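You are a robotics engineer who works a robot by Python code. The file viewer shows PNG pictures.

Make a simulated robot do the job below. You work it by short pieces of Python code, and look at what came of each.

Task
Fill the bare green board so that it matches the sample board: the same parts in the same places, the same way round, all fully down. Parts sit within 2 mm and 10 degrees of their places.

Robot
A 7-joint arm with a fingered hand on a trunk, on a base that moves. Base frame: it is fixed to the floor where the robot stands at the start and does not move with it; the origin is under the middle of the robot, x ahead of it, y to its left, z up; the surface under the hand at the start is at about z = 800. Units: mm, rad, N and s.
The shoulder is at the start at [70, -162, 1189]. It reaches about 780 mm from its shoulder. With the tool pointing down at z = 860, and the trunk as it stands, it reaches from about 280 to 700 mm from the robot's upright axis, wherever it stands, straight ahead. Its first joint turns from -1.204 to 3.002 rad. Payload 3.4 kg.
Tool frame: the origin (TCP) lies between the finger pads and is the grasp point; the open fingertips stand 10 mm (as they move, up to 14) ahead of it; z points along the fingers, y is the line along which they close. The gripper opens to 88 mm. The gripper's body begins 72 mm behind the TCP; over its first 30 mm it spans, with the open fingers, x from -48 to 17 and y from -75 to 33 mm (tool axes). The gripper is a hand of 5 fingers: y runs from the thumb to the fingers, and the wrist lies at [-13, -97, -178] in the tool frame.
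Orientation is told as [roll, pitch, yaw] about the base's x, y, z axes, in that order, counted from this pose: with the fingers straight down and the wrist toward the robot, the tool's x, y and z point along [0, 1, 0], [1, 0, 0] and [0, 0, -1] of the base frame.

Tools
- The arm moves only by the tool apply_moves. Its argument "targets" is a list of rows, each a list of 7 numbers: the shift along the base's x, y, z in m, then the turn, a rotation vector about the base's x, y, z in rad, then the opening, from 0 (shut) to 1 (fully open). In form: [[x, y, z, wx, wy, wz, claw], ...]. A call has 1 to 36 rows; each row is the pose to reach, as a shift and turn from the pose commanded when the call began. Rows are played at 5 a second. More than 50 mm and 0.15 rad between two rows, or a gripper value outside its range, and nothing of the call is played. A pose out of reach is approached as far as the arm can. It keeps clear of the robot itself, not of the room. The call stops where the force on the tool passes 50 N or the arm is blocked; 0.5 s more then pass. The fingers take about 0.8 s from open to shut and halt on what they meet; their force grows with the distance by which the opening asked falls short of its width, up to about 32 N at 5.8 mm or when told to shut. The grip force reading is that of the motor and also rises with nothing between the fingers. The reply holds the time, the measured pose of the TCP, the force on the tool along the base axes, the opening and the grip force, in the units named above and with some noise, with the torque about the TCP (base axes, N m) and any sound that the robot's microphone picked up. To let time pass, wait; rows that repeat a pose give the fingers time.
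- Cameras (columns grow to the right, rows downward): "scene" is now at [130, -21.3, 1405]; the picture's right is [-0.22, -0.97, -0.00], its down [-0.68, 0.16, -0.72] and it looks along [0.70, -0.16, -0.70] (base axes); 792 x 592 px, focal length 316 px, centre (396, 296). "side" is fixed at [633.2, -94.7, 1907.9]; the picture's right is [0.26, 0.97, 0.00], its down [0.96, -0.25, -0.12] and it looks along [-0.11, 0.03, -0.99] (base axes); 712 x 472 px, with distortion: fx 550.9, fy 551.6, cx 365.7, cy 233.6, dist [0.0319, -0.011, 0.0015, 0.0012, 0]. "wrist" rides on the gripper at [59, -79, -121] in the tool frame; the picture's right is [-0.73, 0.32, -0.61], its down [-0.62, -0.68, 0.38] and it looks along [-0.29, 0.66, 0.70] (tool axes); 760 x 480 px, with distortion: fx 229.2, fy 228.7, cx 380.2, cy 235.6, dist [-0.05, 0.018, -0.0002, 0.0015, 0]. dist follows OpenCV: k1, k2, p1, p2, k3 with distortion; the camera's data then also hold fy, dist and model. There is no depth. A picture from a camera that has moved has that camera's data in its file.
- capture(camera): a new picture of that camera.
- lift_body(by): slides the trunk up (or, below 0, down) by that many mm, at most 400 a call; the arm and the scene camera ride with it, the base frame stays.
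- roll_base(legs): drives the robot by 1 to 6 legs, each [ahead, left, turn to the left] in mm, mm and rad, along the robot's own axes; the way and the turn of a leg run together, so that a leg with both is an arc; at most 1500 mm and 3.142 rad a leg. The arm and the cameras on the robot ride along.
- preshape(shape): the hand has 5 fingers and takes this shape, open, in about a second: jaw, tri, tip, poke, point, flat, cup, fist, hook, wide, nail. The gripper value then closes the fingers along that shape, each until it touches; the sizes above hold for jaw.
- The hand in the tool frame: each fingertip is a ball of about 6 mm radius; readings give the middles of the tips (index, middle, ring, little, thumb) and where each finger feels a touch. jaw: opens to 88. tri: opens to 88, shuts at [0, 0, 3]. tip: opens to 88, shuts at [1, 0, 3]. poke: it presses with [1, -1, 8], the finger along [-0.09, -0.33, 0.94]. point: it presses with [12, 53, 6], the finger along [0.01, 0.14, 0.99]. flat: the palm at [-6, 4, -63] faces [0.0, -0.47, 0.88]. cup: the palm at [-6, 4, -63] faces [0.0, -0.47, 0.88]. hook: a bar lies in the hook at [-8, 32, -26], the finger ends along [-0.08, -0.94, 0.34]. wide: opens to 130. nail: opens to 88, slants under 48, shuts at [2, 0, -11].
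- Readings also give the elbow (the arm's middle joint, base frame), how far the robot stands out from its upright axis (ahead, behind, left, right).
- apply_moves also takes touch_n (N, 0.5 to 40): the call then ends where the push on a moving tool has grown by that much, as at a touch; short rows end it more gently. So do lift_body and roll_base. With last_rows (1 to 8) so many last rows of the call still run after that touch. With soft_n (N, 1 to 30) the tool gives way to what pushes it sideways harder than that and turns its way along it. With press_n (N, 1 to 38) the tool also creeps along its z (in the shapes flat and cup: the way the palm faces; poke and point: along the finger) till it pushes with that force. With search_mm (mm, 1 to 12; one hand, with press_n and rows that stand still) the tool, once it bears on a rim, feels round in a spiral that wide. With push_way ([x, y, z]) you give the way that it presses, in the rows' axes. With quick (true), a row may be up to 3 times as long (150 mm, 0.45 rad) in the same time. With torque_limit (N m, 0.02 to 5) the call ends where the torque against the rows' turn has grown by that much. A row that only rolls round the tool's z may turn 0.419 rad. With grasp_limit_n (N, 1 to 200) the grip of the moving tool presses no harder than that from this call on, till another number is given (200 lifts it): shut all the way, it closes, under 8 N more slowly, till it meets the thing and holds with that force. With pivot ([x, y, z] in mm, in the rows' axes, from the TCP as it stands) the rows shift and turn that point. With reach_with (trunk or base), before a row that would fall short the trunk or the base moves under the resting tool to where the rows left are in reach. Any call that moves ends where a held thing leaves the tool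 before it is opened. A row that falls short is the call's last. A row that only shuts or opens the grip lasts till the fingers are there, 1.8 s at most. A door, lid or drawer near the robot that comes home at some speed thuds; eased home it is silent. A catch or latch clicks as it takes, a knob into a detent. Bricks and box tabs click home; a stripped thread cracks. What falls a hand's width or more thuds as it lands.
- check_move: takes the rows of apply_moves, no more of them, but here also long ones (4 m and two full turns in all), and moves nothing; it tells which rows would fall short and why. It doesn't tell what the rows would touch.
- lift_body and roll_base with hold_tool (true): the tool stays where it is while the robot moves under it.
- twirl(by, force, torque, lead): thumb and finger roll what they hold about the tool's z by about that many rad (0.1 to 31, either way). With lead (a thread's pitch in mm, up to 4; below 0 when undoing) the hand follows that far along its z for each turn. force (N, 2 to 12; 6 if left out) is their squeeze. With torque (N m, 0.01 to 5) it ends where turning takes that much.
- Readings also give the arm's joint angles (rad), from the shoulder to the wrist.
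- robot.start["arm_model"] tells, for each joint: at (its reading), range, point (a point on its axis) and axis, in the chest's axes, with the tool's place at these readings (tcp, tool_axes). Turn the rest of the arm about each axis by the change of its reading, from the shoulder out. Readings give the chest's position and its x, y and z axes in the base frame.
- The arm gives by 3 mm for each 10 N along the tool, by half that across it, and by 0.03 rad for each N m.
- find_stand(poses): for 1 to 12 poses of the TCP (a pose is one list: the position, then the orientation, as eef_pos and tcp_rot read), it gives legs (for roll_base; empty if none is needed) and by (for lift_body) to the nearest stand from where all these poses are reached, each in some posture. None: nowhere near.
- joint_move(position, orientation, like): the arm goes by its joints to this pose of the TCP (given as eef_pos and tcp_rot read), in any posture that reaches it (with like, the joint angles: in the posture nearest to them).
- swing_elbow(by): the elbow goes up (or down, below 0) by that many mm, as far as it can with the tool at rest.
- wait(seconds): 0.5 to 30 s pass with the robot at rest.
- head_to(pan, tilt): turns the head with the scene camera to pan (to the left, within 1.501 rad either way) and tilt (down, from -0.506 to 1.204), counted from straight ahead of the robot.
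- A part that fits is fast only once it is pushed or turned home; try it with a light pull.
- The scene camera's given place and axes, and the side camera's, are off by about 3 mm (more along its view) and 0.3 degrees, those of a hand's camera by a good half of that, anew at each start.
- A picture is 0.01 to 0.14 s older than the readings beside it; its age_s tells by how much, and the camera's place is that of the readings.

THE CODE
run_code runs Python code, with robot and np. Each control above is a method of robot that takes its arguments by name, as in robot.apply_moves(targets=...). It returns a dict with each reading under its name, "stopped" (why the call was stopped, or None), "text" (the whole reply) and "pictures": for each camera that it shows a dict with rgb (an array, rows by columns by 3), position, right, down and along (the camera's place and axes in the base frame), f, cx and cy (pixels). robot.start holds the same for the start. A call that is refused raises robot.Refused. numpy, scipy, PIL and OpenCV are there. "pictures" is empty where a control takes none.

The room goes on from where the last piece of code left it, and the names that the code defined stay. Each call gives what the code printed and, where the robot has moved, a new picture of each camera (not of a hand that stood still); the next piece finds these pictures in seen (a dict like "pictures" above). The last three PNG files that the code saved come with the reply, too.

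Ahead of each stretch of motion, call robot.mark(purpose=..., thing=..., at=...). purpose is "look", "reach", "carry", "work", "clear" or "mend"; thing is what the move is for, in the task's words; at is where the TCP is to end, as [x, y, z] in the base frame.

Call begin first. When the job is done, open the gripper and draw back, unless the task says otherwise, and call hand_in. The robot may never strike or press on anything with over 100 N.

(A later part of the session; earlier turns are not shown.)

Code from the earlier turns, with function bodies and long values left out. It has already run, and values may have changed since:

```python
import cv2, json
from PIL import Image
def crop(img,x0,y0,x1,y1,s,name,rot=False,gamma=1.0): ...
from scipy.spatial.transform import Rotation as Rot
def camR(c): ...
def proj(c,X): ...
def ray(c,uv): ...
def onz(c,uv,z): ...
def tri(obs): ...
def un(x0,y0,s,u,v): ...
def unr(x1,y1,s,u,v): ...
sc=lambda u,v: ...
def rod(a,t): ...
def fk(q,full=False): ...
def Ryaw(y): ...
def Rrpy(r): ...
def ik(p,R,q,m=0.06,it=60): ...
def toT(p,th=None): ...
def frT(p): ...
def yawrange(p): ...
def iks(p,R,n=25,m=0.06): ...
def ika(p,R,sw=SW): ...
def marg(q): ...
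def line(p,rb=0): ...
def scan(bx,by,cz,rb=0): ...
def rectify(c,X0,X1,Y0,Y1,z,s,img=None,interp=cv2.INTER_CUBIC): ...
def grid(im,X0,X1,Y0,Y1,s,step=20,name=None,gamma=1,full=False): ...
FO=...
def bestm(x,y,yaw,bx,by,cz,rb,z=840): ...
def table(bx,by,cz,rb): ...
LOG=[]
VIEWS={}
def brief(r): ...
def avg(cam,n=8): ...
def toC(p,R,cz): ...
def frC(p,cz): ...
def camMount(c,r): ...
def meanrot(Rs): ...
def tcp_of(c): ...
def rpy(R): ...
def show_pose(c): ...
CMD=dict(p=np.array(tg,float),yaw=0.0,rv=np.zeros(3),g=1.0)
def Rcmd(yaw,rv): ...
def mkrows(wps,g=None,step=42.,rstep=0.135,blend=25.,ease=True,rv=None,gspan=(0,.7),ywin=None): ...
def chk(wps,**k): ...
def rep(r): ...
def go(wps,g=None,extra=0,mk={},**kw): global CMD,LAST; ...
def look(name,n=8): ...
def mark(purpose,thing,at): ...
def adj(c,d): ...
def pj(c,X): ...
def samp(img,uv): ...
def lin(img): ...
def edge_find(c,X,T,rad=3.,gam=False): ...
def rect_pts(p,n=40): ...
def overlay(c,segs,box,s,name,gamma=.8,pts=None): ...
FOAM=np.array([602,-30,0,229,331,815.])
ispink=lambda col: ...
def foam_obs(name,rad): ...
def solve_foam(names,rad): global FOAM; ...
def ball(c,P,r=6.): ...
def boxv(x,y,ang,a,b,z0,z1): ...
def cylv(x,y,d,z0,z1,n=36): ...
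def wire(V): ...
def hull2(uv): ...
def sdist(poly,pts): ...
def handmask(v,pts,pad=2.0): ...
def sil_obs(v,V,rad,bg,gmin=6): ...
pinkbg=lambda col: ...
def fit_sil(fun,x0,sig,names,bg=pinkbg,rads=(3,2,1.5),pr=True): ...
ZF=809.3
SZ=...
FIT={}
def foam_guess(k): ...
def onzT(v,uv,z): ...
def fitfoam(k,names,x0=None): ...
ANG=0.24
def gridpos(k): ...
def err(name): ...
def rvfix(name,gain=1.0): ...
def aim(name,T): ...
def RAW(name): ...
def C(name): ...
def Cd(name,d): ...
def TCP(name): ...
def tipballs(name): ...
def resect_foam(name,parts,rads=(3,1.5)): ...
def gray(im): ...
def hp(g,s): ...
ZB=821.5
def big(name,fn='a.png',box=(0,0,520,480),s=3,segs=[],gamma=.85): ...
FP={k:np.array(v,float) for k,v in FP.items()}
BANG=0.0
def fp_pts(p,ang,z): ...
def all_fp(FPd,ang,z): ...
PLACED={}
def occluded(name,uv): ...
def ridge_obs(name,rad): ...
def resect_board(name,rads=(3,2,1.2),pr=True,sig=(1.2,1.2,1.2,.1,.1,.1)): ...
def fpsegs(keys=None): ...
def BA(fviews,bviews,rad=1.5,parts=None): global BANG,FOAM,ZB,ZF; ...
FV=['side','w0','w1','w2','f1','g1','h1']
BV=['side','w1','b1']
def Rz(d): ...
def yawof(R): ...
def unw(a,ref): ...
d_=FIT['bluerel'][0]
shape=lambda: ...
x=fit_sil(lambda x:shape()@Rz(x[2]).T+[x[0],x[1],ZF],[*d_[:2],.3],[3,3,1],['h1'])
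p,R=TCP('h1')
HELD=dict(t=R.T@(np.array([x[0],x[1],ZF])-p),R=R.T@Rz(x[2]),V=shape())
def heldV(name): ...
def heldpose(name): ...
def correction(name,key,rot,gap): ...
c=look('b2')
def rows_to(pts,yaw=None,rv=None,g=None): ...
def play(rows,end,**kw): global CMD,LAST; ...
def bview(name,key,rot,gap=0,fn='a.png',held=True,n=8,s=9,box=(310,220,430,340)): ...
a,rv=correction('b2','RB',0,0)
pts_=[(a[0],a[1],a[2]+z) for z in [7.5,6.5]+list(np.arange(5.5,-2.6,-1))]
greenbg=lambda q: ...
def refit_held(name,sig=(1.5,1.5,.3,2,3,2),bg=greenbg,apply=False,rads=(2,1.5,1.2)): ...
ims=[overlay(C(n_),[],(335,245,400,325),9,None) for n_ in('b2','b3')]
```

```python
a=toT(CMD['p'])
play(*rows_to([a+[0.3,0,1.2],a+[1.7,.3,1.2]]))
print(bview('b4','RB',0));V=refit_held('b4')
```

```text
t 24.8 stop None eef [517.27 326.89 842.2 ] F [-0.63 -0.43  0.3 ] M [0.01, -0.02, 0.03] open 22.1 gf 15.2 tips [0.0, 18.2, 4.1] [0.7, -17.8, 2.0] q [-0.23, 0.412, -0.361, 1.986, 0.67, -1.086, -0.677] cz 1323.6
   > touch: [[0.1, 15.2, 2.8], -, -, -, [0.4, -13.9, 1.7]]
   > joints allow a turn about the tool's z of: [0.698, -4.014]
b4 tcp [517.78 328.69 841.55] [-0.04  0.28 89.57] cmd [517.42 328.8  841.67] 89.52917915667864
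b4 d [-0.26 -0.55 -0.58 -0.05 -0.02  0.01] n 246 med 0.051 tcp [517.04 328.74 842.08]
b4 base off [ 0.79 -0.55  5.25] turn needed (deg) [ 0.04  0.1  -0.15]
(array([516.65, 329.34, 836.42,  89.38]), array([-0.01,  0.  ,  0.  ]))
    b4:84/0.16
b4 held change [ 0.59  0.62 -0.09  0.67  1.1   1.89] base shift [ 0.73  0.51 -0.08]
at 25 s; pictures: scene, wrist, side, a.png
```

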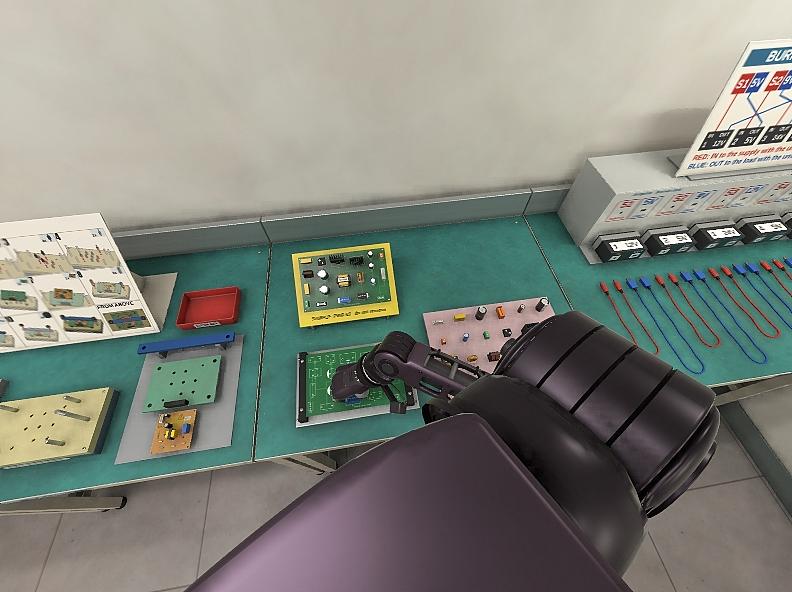

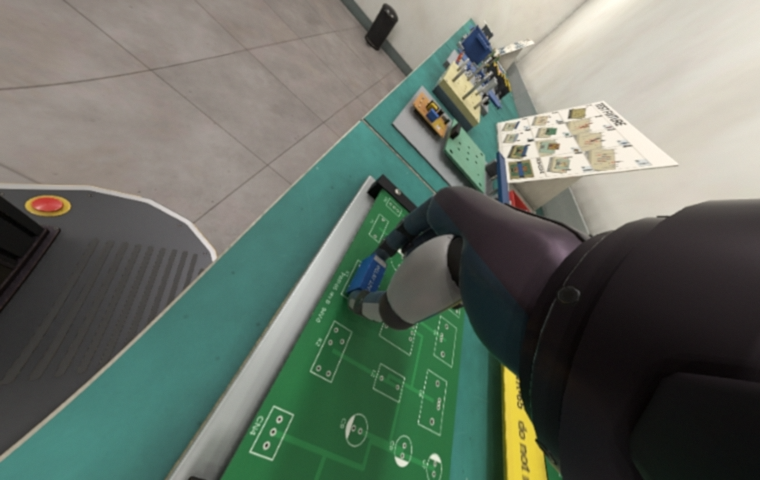

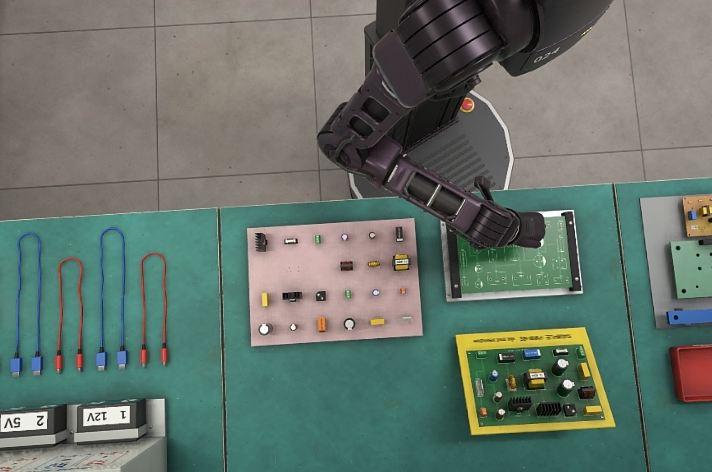

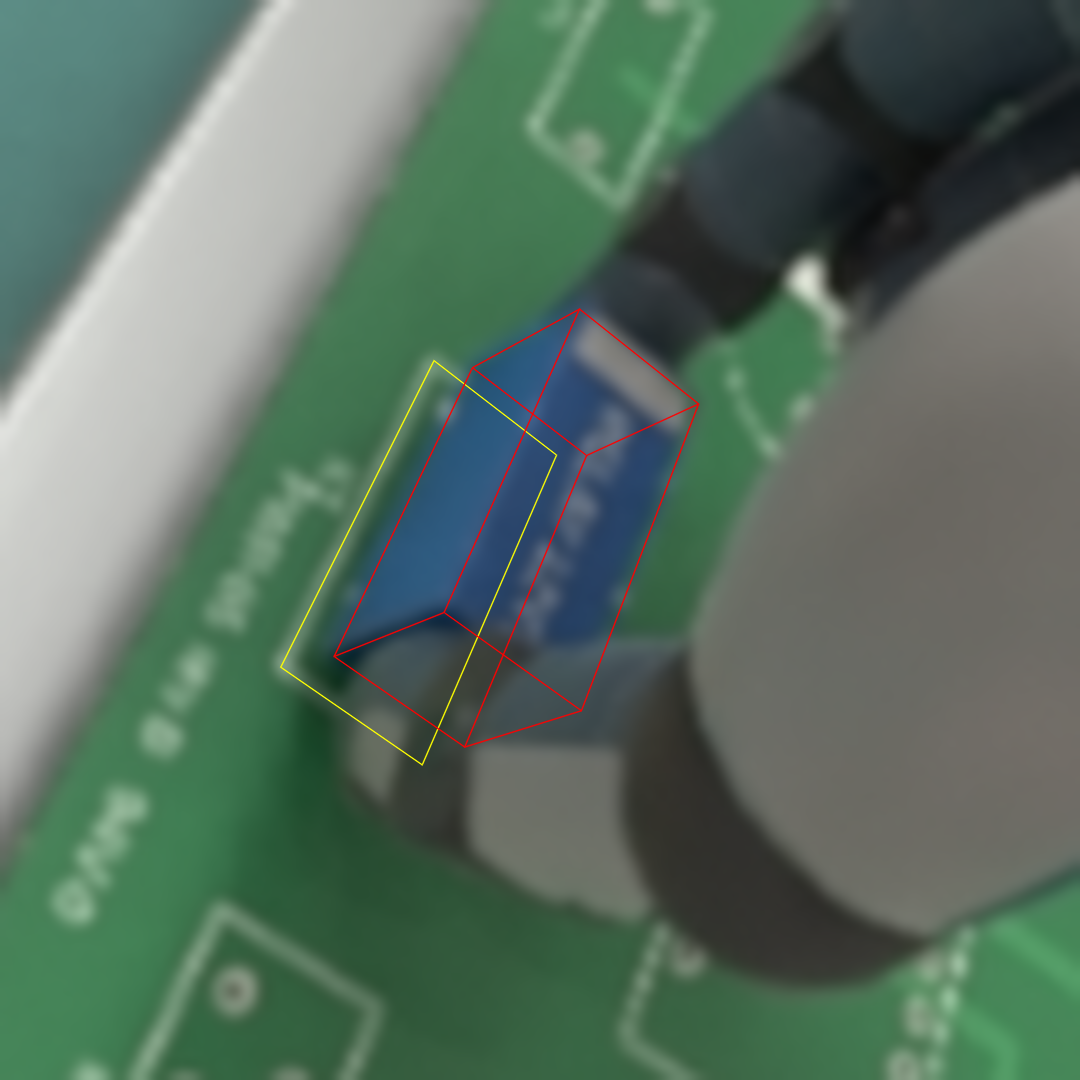

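```python
a=toT(CMD['p'])
play(*rows_to([a+[0.2,0,-z] for z in np.arange(.5,8.1,1.)],yaw=CMD['yaw']+1.0),touch_n=5)
print(bview('b5','RB',0));V=refit_held('b5')
```

```text
t 26.5 stop None eef [517.12 329.21 837.5 ] F [-0.59 -0.12  4.6 ] M [0.05, -0.02, -0.02] open 22.1 gf 14.6 tips [0.0, 18.2, 4.1] [0.7, -17.8, 2.0] q [-0.22, 0.415, -0.372, 1.957, 0.688, -1.066, -0.703] cz 1323.3
   > touch: [[0.1, 14.5, 2.5], -, -, -, [-0.2, -13.7, 2.9]]
   > joints allow a turn about the tool's z of: [0.698, -4.014]
b5 tcp [519.18 328.53 835.88] [-0.13  0.11 90.63] cmd [517.62 328.8  834.17] 90.52917915667864
b5 d [-0.59 -1.57 -0.34 -0.02  0.01 -0.05] n 236 med 0.059 tcp [517.61 329.2  836.35]
b5 base off [ 1.34 -0.07 -0.48] turn needed (deg) [-0.1   0.15 -1.16]
(array([516.28, 328.89, 834.65,  89.37]), array([-0.01,  0.  ,  0.  ]))
    b5:87/0.13
b5 held change [ 0.79 -0.69 -1.05 -0.15  4.75  0.7 ] base shift [ 1.62 -0.65 -1.13]
at 27 s; pictures: scene, wrist, side, a.png
```

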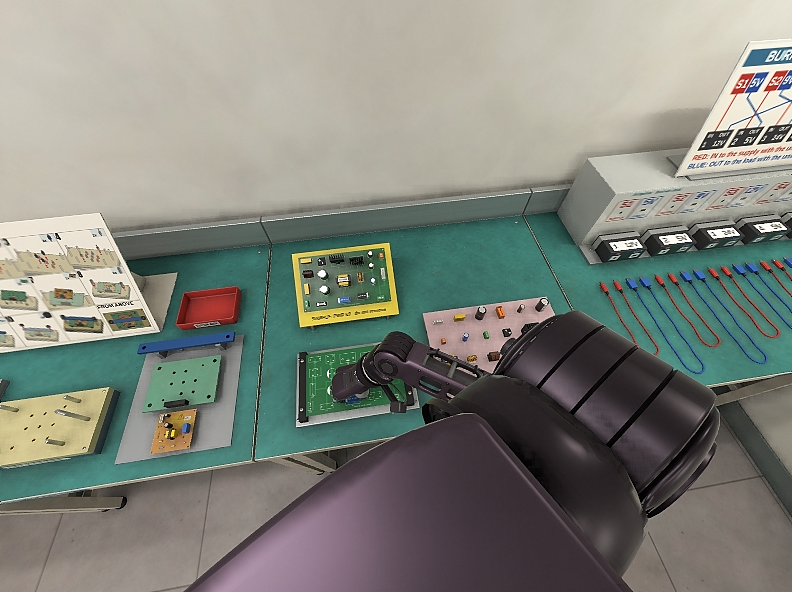

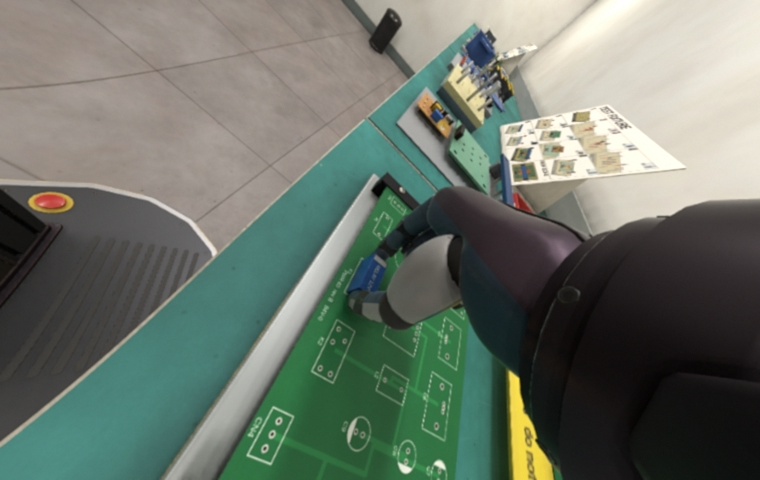

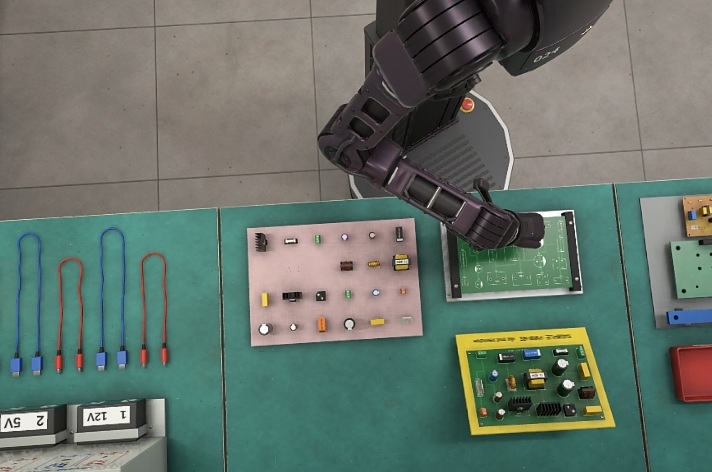

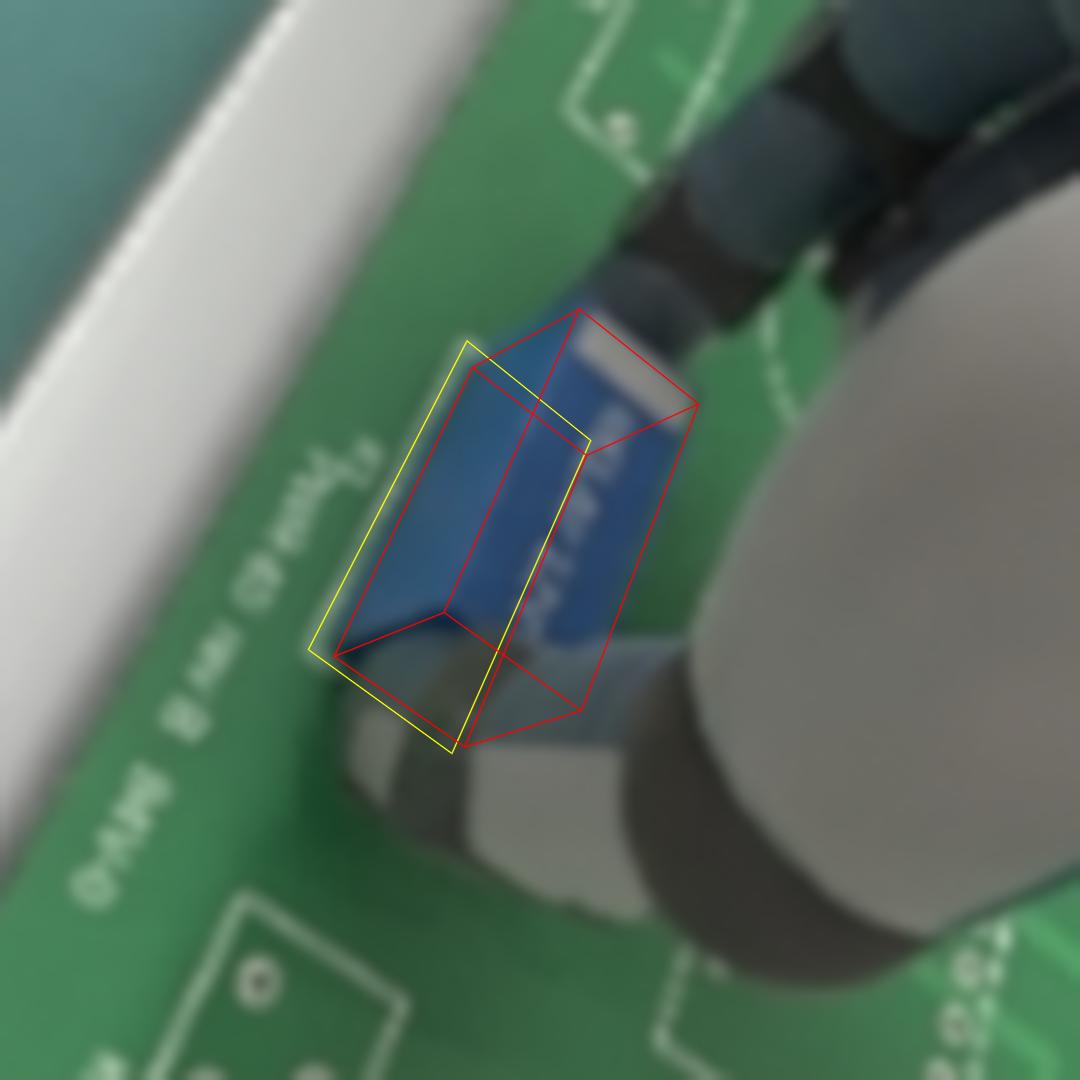

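```python
mark('work','blue relay',(517,329,836))
a=toT(CMD['p'])
play(*rows_to([a+[-.3,0,-z] for z in (1,2,2)]))
print(bview('b6','RB',0));V=refit_held('b6')
```

```text
t 27.2 stop None eef [518.61 328.39 836.5 ] F [ 0.39 -1.96 10.5 ] M [-0.04, 0.02, -0.02] open 22.3 gf 14.8 tips [0.0, 18.2, 4.1] [-0.5, -16.9, 1.4] q [-0.222, 0.414, -0.374, 1.953, 0.688, -1.061, -0.705] cz 1323.3
   > touch: [[0.1, 14.8, 2.7], -, -, -, [-0.1, -13.7, 1.8]]
   > joints allow a turn about the tool's z of: [0.698, -4.014]
b6 tcp [518.08 329.49 835.93] [-0.3  -0.09 90.56] cmd [517.32 328.8  832.17] 90.52917915667864
b6 d [-0.44 -0.28  0.01  0.01  0.09 -0.05] n 232 med 0.053 tcp [517.4  329.42 835.59]
b6 base off [ 1.17  0.18 -1.23] turn needed (deg) [-0.23  0.27 -1.11]
(array([516.18, 328.66, 833.41,  89.42]), array([-0.01,  0.01,  0.  ]))
    b6:89/0.21
b6 held change [ 0.77 -1.08 -2.13  0.32  4.09  0.65] base shift [ 1.49 -1.13 -2.18]
at 27 s; pictures: scene, wrist, side, a.png
```

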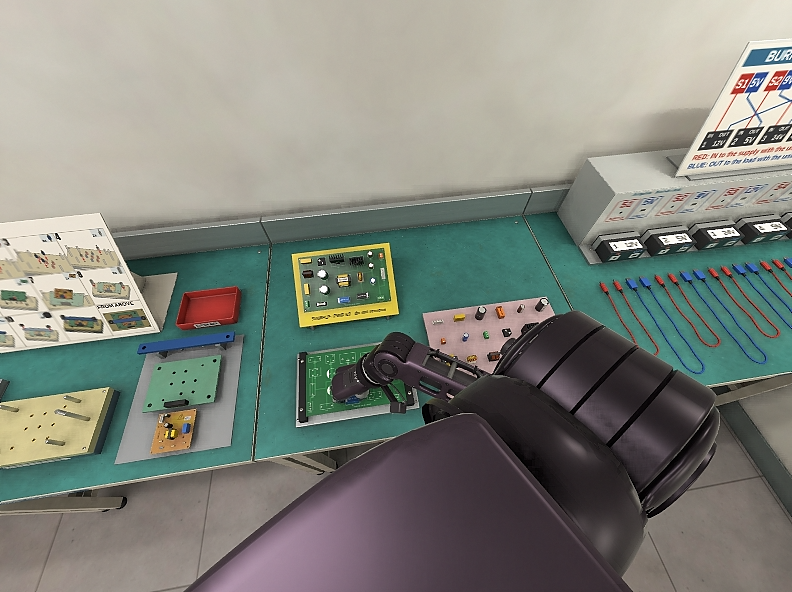

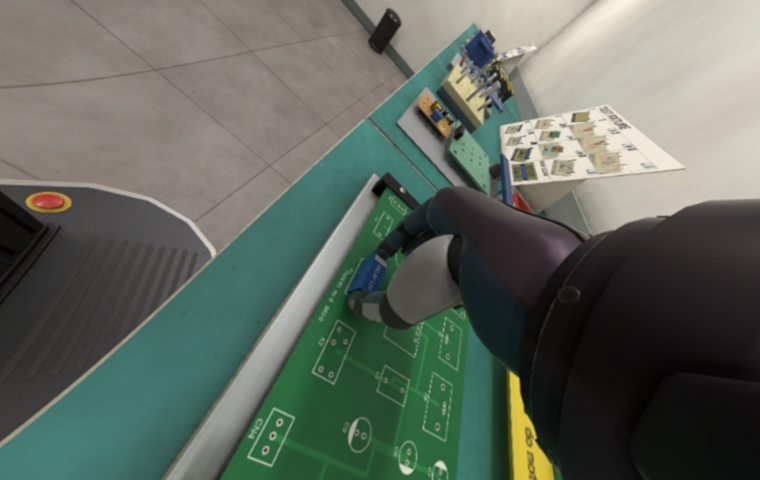

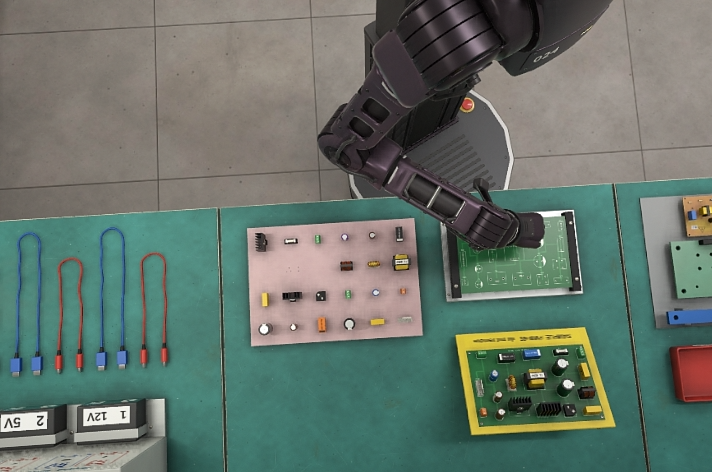

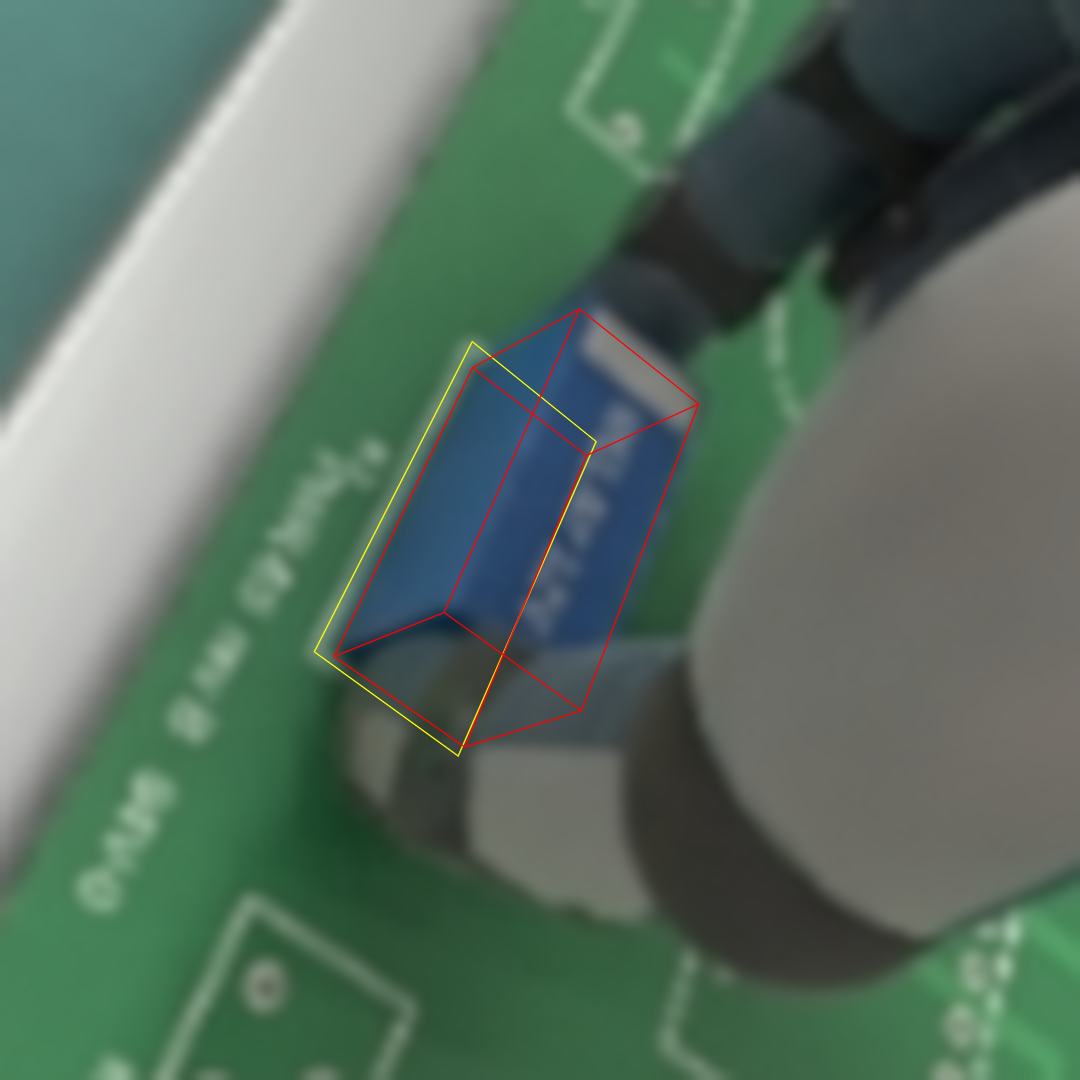

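```python
PLACED['RB']=boxv(*FP['RB'][:2],BANG,12.7,28.2,ZB,ZB+15.2)
VIEWS['b1']['held']=heldV('b1')
BV+=['b2','b4','b5']
BA(FV,BV,1.3)
def tiles(items,fn,s=10,half=26,segs=None,gamma=.8,cols=3):
    ims=[]
    for j,(nme,P) in enumerate(items):
        c=C(nme);u=pj(c,P)[0];x0=int(np.clip(u[0]-half,0,c['rgb'].shape[1]-2*half));y0=int(np.clip(u[1]-half,0,c['rgb'].shape[0]-2*half))
        im=overlay(c,(segs[j] if segs else []),(x0,y0,x0+2*half,y0+2*half),s,None,gamma);cv2.putText(im,f'{nme} {x0},{y0}',(5,18),0,.6,(255,255,0),1);ims.append(im)
    while len(ims)%cols:ims.append(ims[0]*0)
    Image.fromarray(np.vstack([np.hstack(ims[i:i+cols]) for i in range(0,len(ims),cols)])).save(fn)
gp=lambda k,h=6:np.r_[gridpos(k),ZF+h]
tiles([('g1',gp('fuse')),('f1',gp('fuse')),('w0',gp('fuse')),('g1',gp('gtb')),('g1',gp('choke',10)),('g1',gp('xb',10))],'a.png')
```

```text
wrist [ 0.06  0.01  0.03  0.08 -0.08  0.04 -0.48 -0.57] sd [0.92 0.69 1.1  0.06 0.06 0.06 0.17 0.22]
side [ 0.11 -0.39 -0.16 -0.09  0.16  0.11 -0.4  -0.37] foam [599.82 -32.54   0.19 232.83 336.87 810.07] ZB 823.65 1.56 ang 0.149
side:525/0.22 | w0:145/0.12[-0.8  0.1  0.3] | w1:293/0.14[-0.2  0.6 -0. ] | w2:11/0.05[-0.   0.1 -0.1] | f1:102/0.10[ 0.6 -0.2 -0.2] | g1:91/0.09[ 0.4 -0.4 -0.8] | h1:92/0.10[0.1 1.7 0.3] | b1:256/0.13[ 0.2 -0.7  0.6] | b2:248/0.16[ 0.3 -0.3  0.6] | b4:245/0.14[-0.1 -0.  -0.5] | b5:236/0.14[-0.4 -1.  -0.2]
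at 27 s; pictures: a.png
```

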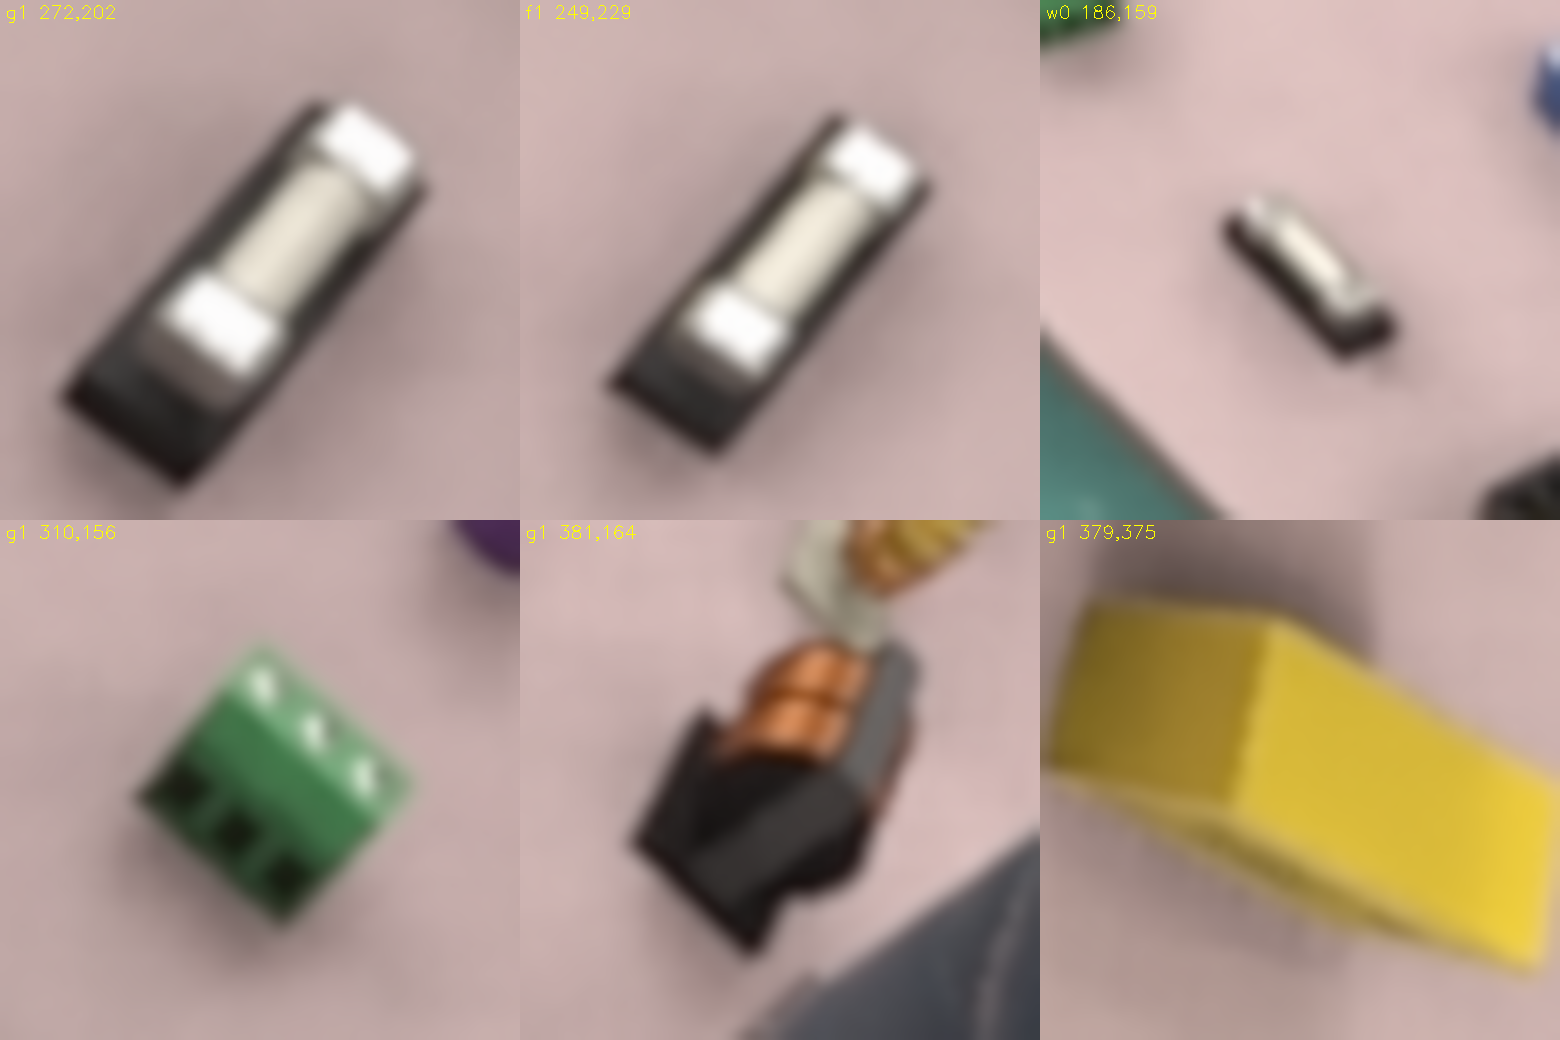

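```python
def place(V,x,y,a,z):return V@Rz(a).T+[x,y,z]
fuseV=lambda d:np.vstack([boxv(0,0,0,d[0],d[1],0,d[2]),boxv(0,0,0,d[3],d[4],d[2],d[5])])
x=fit_sil(lambda x:place(fuseV(x[2:]),x[0],x[1],ANG,ZF),[*gridpos('fuse'),9,25,4,6.5,20,10.5],[.5,.5,2,2,2,2,2,2],['side','w0','f1','g1','h1']);print(x,gridpos('fuse'))
SHAPE=dict(fuse=fuseV(x[2:]),blackrel=boxv(0,0,0,28.1,12.6,0,15.1))
def wire(V):
    if len(V) in(16,24,32):return [w for i in range(0,len(V),8) for w in wire(V[i:i+8])]
    n=len(V)//2;o=[V[np.r_[:n,0]],V[np.r_[n:2*n,n]]]
    if n<=6:o+=[V[[i,i+n]] for i in range(n)]
    return o
V=place(SHAPE['fuse'],*x[:2],ANG,ZF)
tiles([('g1',gp('fuse')),('f1',gp('fuse')),('w0',gp('fuse'))],'b.png',segs=[wire(V)]*3)
def release(gopen,up=2.0):
    a=toT(CMD['p']);rows,end=rows_to([a+[0,0,up]],g=gopen);return play(rows*2,end)
mark('clear','blue relay',(517,329,880))
release(.40,2.5)
a=toT(CMD['p']);T=(*gridpos('fuse'),ZF+35,90+ANG)
mark('reach','fuse holder',T)
wps=[(a[0],a[1],880,CMD['yaw']),(T[0],T[1],880,T[3]),T]
if chk(wps):
    go(wps,g=.38,extra=1,mk=dict(blend=25,rv=np.zeros(3),gspan=(.3,.8)));c=look('f2');resect_foam('f2',['gtb','blackrel','browna','brownb','xb','oterm'])
    overlay(C('f2'),wire(V)+tipballs('f2'),(300,220,420,340),9,'a.png')
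```

```text
side:29/1.01 w0:58/0.49 f1:103/0.10 g1:136/0.13 h1:136/0.13
[ 515.9  -113.9     9.83   25.42    3.98    2.84   19.76   11.53] [ 515.79 -114.13]
t 28.1 stop None eef [518.22 327.8  836.  ] F [ 0.37 -0.33  3.2 ] M [0.04, 0.0, -0.03] open 36.6 gf 0.1 tips [0.6, 23.8, 3.0] [0.0, -25.0, 1.5] q [-0.223, 0.415, -0.374, 1.955, 0.688, -1.063, -0.705] cz 1323.1
   > touch: [[2.6, 26.3, 10.1], -, -, -, [2.8, -27.7, 9.6]]
   > joints allow a turn about the tool's z of: [0.698, -4.014]
14 rows: every row is in reach
t 32.3 stop None eef [ 515.28 -112.72  843.3 ] F [ 0.37 -0.33 -0.2 ] M [-0.04, -0.01, -0.03] open 33.4 gf 0.0 tips [-0.4, 22.7, 4.2] [-0.1, -24.0, 2.1] q [-0.901, 0.747, 0.579, 1.285, 1.841, -1.265, -2.114] cz 1323.9
   > joints allow a turn about the tool's z of: [1.222, -3.665]
f2 tcp [ 516.46 -112.75  843.67] [-0.05 -0.16 90.1 ] cmd [ 515.79 -114.13  845.07] 90.24
f2 d [-2.26 -0.15 -0.22  0.03 -0.07  0.11] tcp [ 514.89 -113.5   842.63] edges [37, 20, 9, 8]
at 32 s; pictures: scene, wrist, side, b.png, a.png
```

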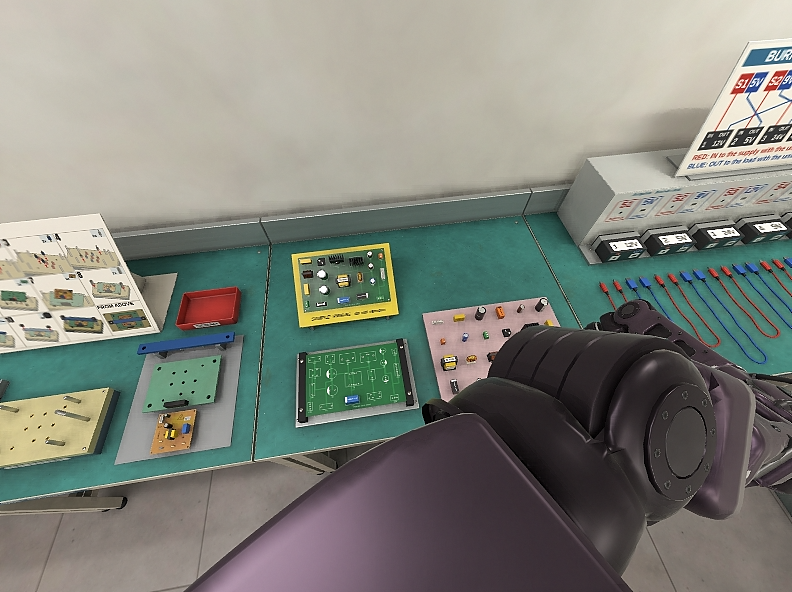

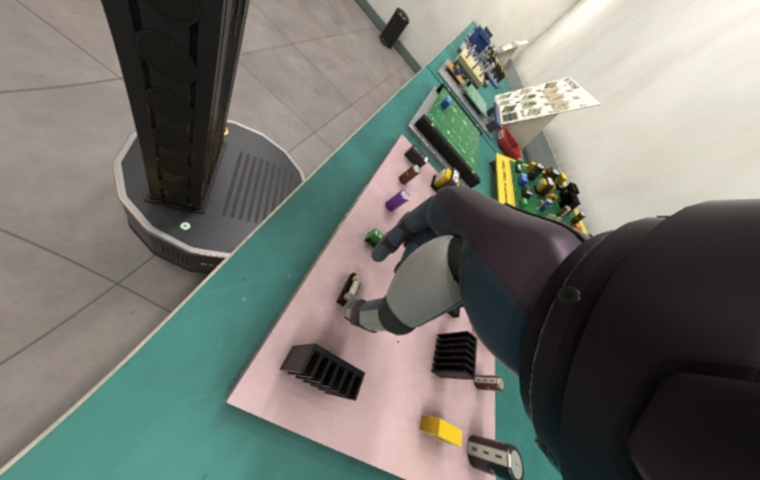

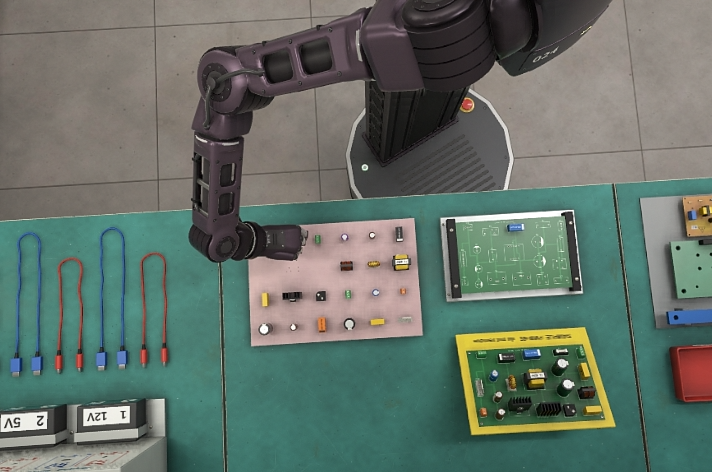

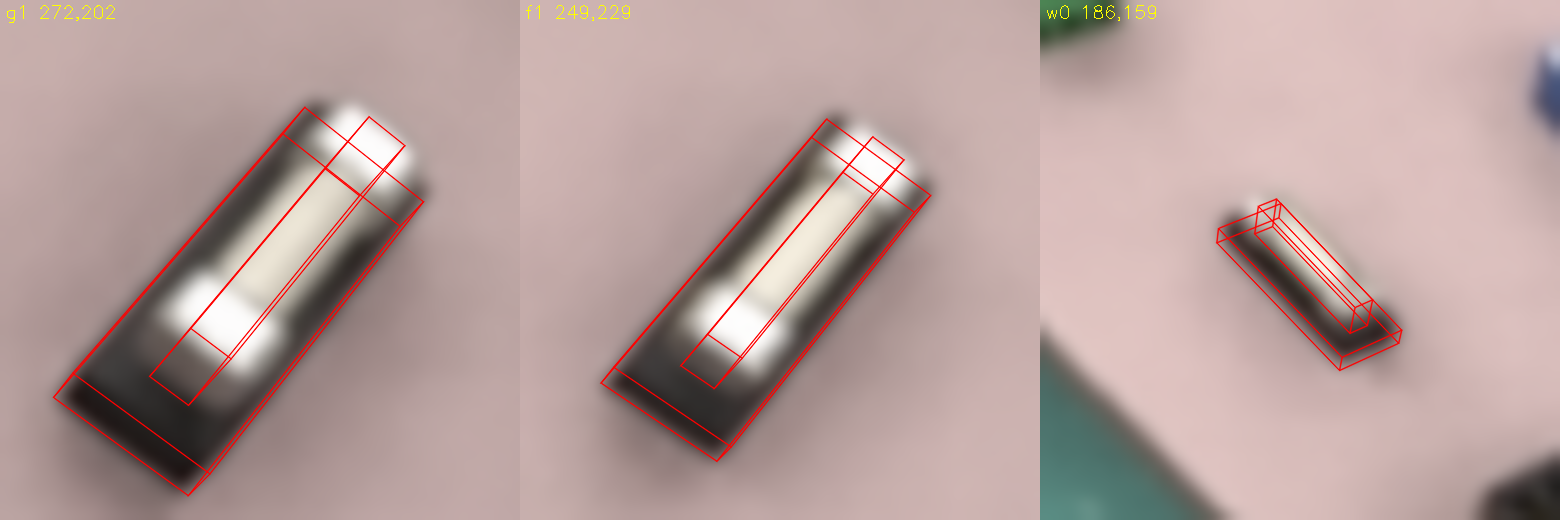

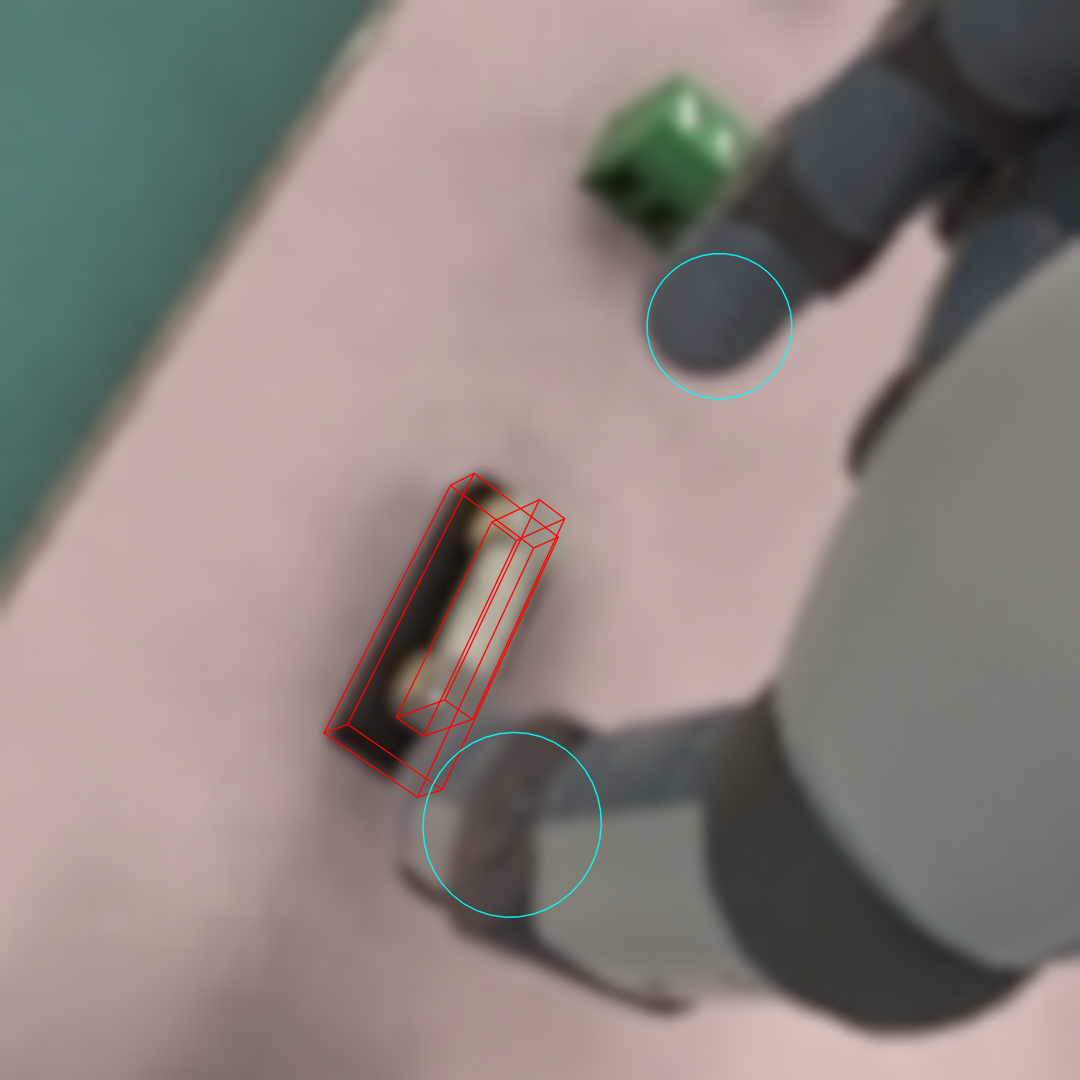

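```python
FV+=['f2']
BA(FV,BV,1.3)
ONFOAM=set(FO)-{'bluerel'}
def refit_parts(keys,names):
    for k in keys:
        x=FIT[k][0].copy();g=gridpos(k)
        if k in SZ:
            f=lambda x:boxv(x[0],x[1],x[2],x[3],x[4],ZF,ZF+x[5]);x=fit_sil(f,[*g,FOAM[2],*x[3:]],[.15,.15,.1,2,2,2],names,pr=False,rads=(2,1.5))
        else:
            f=lambda x:cylv(*x[:3],ZF,ZF+x[3]);x=fit_sil(f,[*g,*x[2:]],[.15,.15,2,2],names,pr=False,rads=(2,1.5))
        FIT[k]=(x,f(x));print(k,x[:2]-g,x[2:])
FIT['biga'][0][2:]=[20.5,35.5];FIT['bigb'][0][2:]=[20.5,35.5];FIT['browna'][0][2:]=[12.3,24.6]
refit_parts(['xa','xb','blackrel','gta','gtb','oterm','bridge','browna','brownb','bluecap','biga','bigb'],['w0','w1','w2','f1','g1','h1','f2'])
fuseV=lambda d:np.vstack([boxv(0,0,0,d[0],d[1],0,d[2]),boxv(0,0,0,6.3,20.3,d[2],d[3])])
x=fit_sil(lambda x:place(fuseV(x[2:]),x[0],x[1],FOAM[2],ZF),[*gridpos('fuse'),9,25,4,10.5],[.5,.5,2,2,2,2],['w0','f1','g1','h1','f2']);print(x,gridpos('fuse'))
SHAPE['fuse']=fuseV(x[2:]);V=place(SHAPE['fuse'],*x[:2],FOAM[2],ZF)
print(TCP('f2')[0])
tiles([('g1',gp('fuse')),('f2',gp('fuse')),('w0',gp('fuse')),('f2',gp('xb',10)),('f2',gp('bigb',18)),('f2',gp('gtb'))],'a.png',segs=[wire(V)]*3+[wire(FIT[k][1]) for k in('xb','bigb','gtb')])
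```

```text
wrist [-0.05 -0.19 -0.01  0.08 -0.08  0.07 -0.51 -0.59] sd [0.92 0.68 1.1  0.06 0.06 0.06 0.16 0.22]
side [ 0.07 -0.4   0.06 -0.09  0.15  0.13 -0.4  -0.38] foam [599.87 -32.39   0.22 232.68 336.69 810.39] ZB 823.76 1.55 ang 0.169
side:528/0.22 | w0:145/0.12[-0.7 -0.1  0.4] | w1:292/0.14[-0.2  0.6 -0.1] | w2:11/0.05[-0.1  0.2 -0.2] | f1:102/0.10[ 0.8 -0.1 -0.1] | g1:91/0.09[ 0.7 -0.4 -0.7] | h1:92/0.10[0.4 1.8 0.4] | f2:75/0.15[-1.2 -0.4 -0.4] | b1:256/0.12[ 0.2 -0.6  0.6] | b2:247/0.15[ 0.4 -0.2  0.6] | b4:244/0.14[-0.   0.1 -0.4] | b5:235/0.14[-0.4 -0.9 -0.2]
xa [0.23 0.17] [-2.33 10.46 24.85 17.02]
xb [0.   0.27] [ 0.09 25.38  9.51 18.79]
blackrel [0.22 0.09] [ 0.2  28.04 12.56 15.02]
gta [-0.05  0.11] [ 0.22 15.69  9.46 12.39]
gtb [ 0.15 -0.16] [ 0.21 15.21  9.24 12.66]
oterm [-0.08 -0.16] [ 0.21 10.42  8.58 12.63]
bridge [0.41 0.09] [ 0.21 17.95 17.97  7.27]
browna [ 0.19 -0.02] [12.03 23.07]
brownb [-0.06  0.35] [12.43 24.34]
bluecap [-0.26 -0.41] [11.55 25.78]
biga [-0.15  0.2 ] [20.93 35.2 ]
bigb [0.01 0.33] [21.34 35.63]
    w0:58/0.53 f1:104/0.08 g1:138/0.14 h1:137/0.12 f2:84/0.37
[ 516.   -114.08    9.62   24.8     6.4    11.38] [ 515.88 -114.01]
[ 515.27 -113.27  843.27]
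at 32 s; pictures: a.png
```

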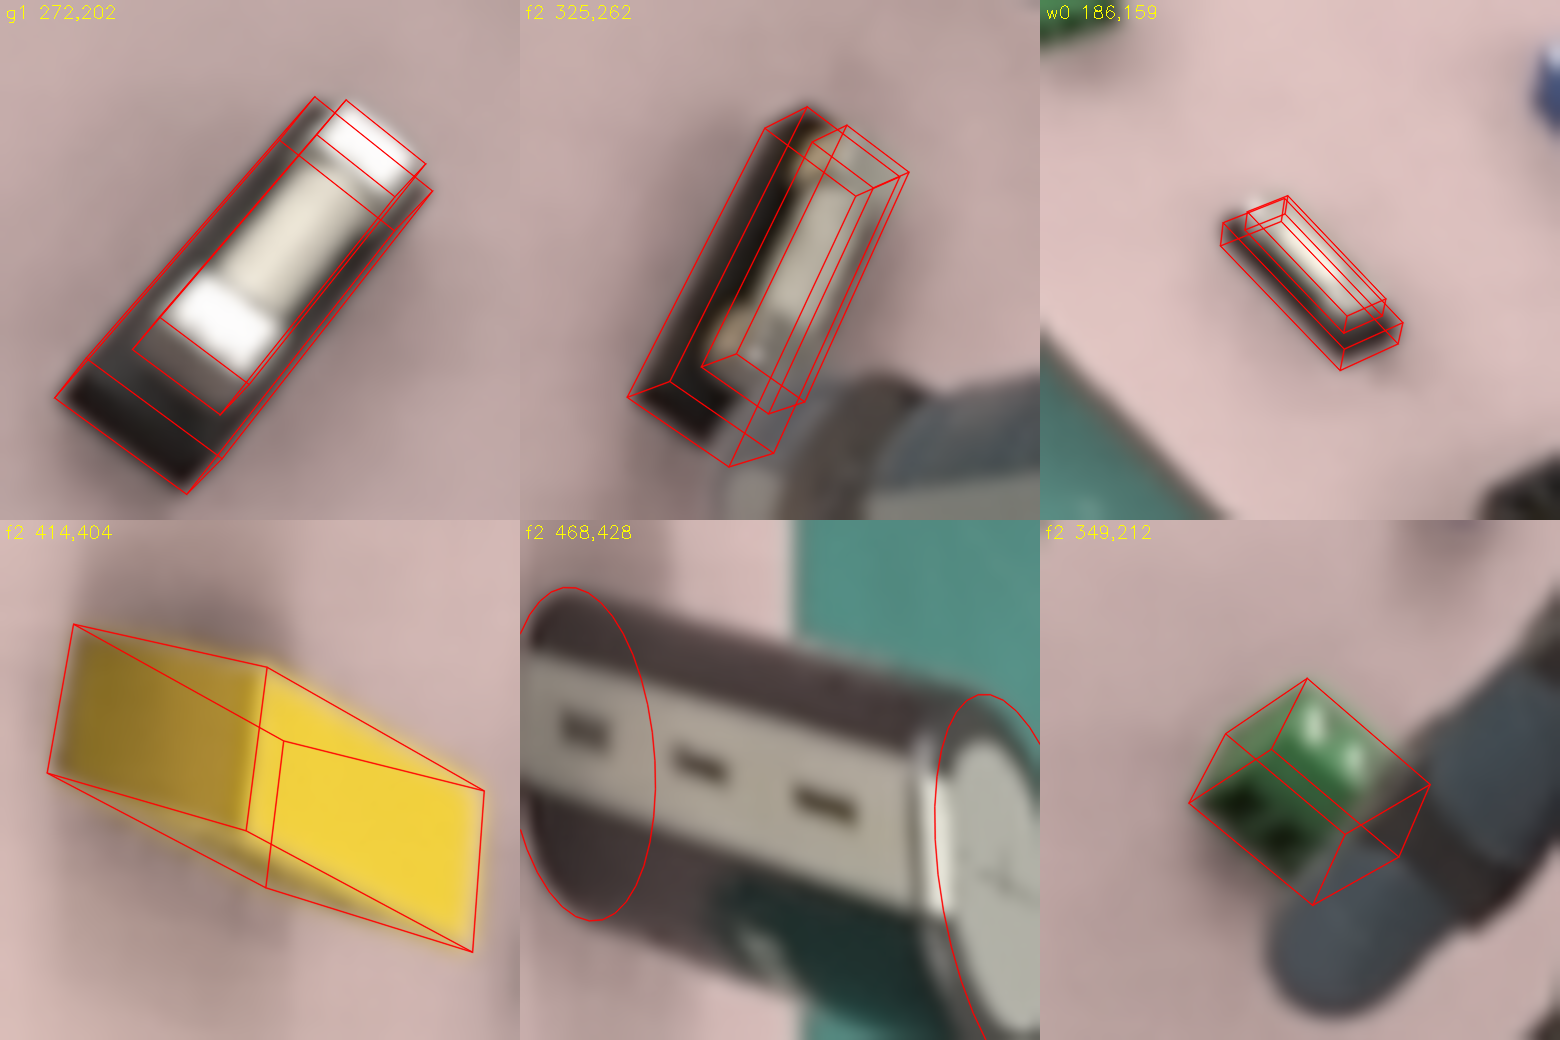

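```python
def err(name):
    v=VIEWS[name];p,R=TCP(name);return np.r_[p-toT(v['cmd']['p']),(yawof(R)-v['cmd']['yaw']+180)%360-180]
LM=['gtb','blackrel','browna','brownb','xb','oterm','gta','biga','bigb','bluecap','xa']
def fview(name,n=8):
    c=look(name,n);resect_foam(name,[k for k in LM if k in ONFOAM]);FV.append(name);return c
def grasp(k,hover,h,yaw,off=(0,0),force=15,g=None):
    T=np.r_[gridpos(k)+off,ZF+h,yaw];a=T-.25*err(hover);print('hover err',err(hover))
    rows,end=mkrows([a],g,step=10);rows+=[rows[-1]];rows+=[rows[-1][:6]+[0.]]*2;end['g']=0.
    return play(rows,end,grasp_limit_n=force)
def hold(name,k,rot0=0,V=None,sig=(2,2,2),bg=pinkbg,off=(0,0),fn='a.png',rads=(2.5,1.5,1.2),box=(310,220,430,340),s=9):
    "part's pose in the tool frame; its own axes = the bench axes as it stood in the foam"
    global HELD
    V=SHAPE[k] if V is None else V;g=gridpos(k)+off
    x=fit_sil(lambda x:place(V,x[0],x[1],x[2],ZF),[*g,FOAM[2]],sig,[name],bg=bg,rads=rads);p,R=TCP(name)
    HELD=dict(t=R.T@(np.array([x[0],x[1],ZF])-p),R=R.T@Rz(x[2]),V=V,k=k,ref=name);print('moved',x-np.r_[g,FOAM[2]],'in tool',HELD['t'])
    overlay(C(name),wire(heldV(name))+tipballs(name),box,s,fn);ONFOAM.discard(k)
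mark('reach','fuse holder',(*gridpos('fuse'),ZF+13.5))
grasp('fuse','f2',13.5,90+FOAM[2])
fview('h2');hold('h2','fuse')
```

```text
hover err [-0.53  0.86 -1.8  -0.14]
t 34.8 stop None eef [ 515.55 -113.58  823.3 ] F [ 0.25 -0.25 -0.5 ] M [0.02, -0.01, 0.02] open 19.5 gf 14.9 tips [-0.2, 16.4, 3.9] [0.4, -17.1, 1.6] q [-0.834, 0.761, 0.501, 1.187, 1.859, -1.243, -2.176] cz 1324.0
   > mean force: [0.2, 0.16, 0.16]
   > touch: [[-0.1, 13.0, 2.8], -, -, -, [0.2, -13.3, 2.0]]
   > joints allow a turn about the tool's z of: [1.222, -4.014]
h2 tcp [ 516.78 -114.38  824.06] [-0.2  -0.11 90.1 ] cmd [ 516.01 -114.22  824.34] 90.25126467364512
h2 d [-0.92  0.37  0.59 -0.05  0.03 -0.01] tcp [ 516.4  -114.47  822.94] edges [40, 17, 7, 9]
    h2:50/0.10
moved [0.34 0.54 0.91] in tool [ 0.21  0.97 12.54]
at 35 s; pictures: scene, wrist, side, a.png
```

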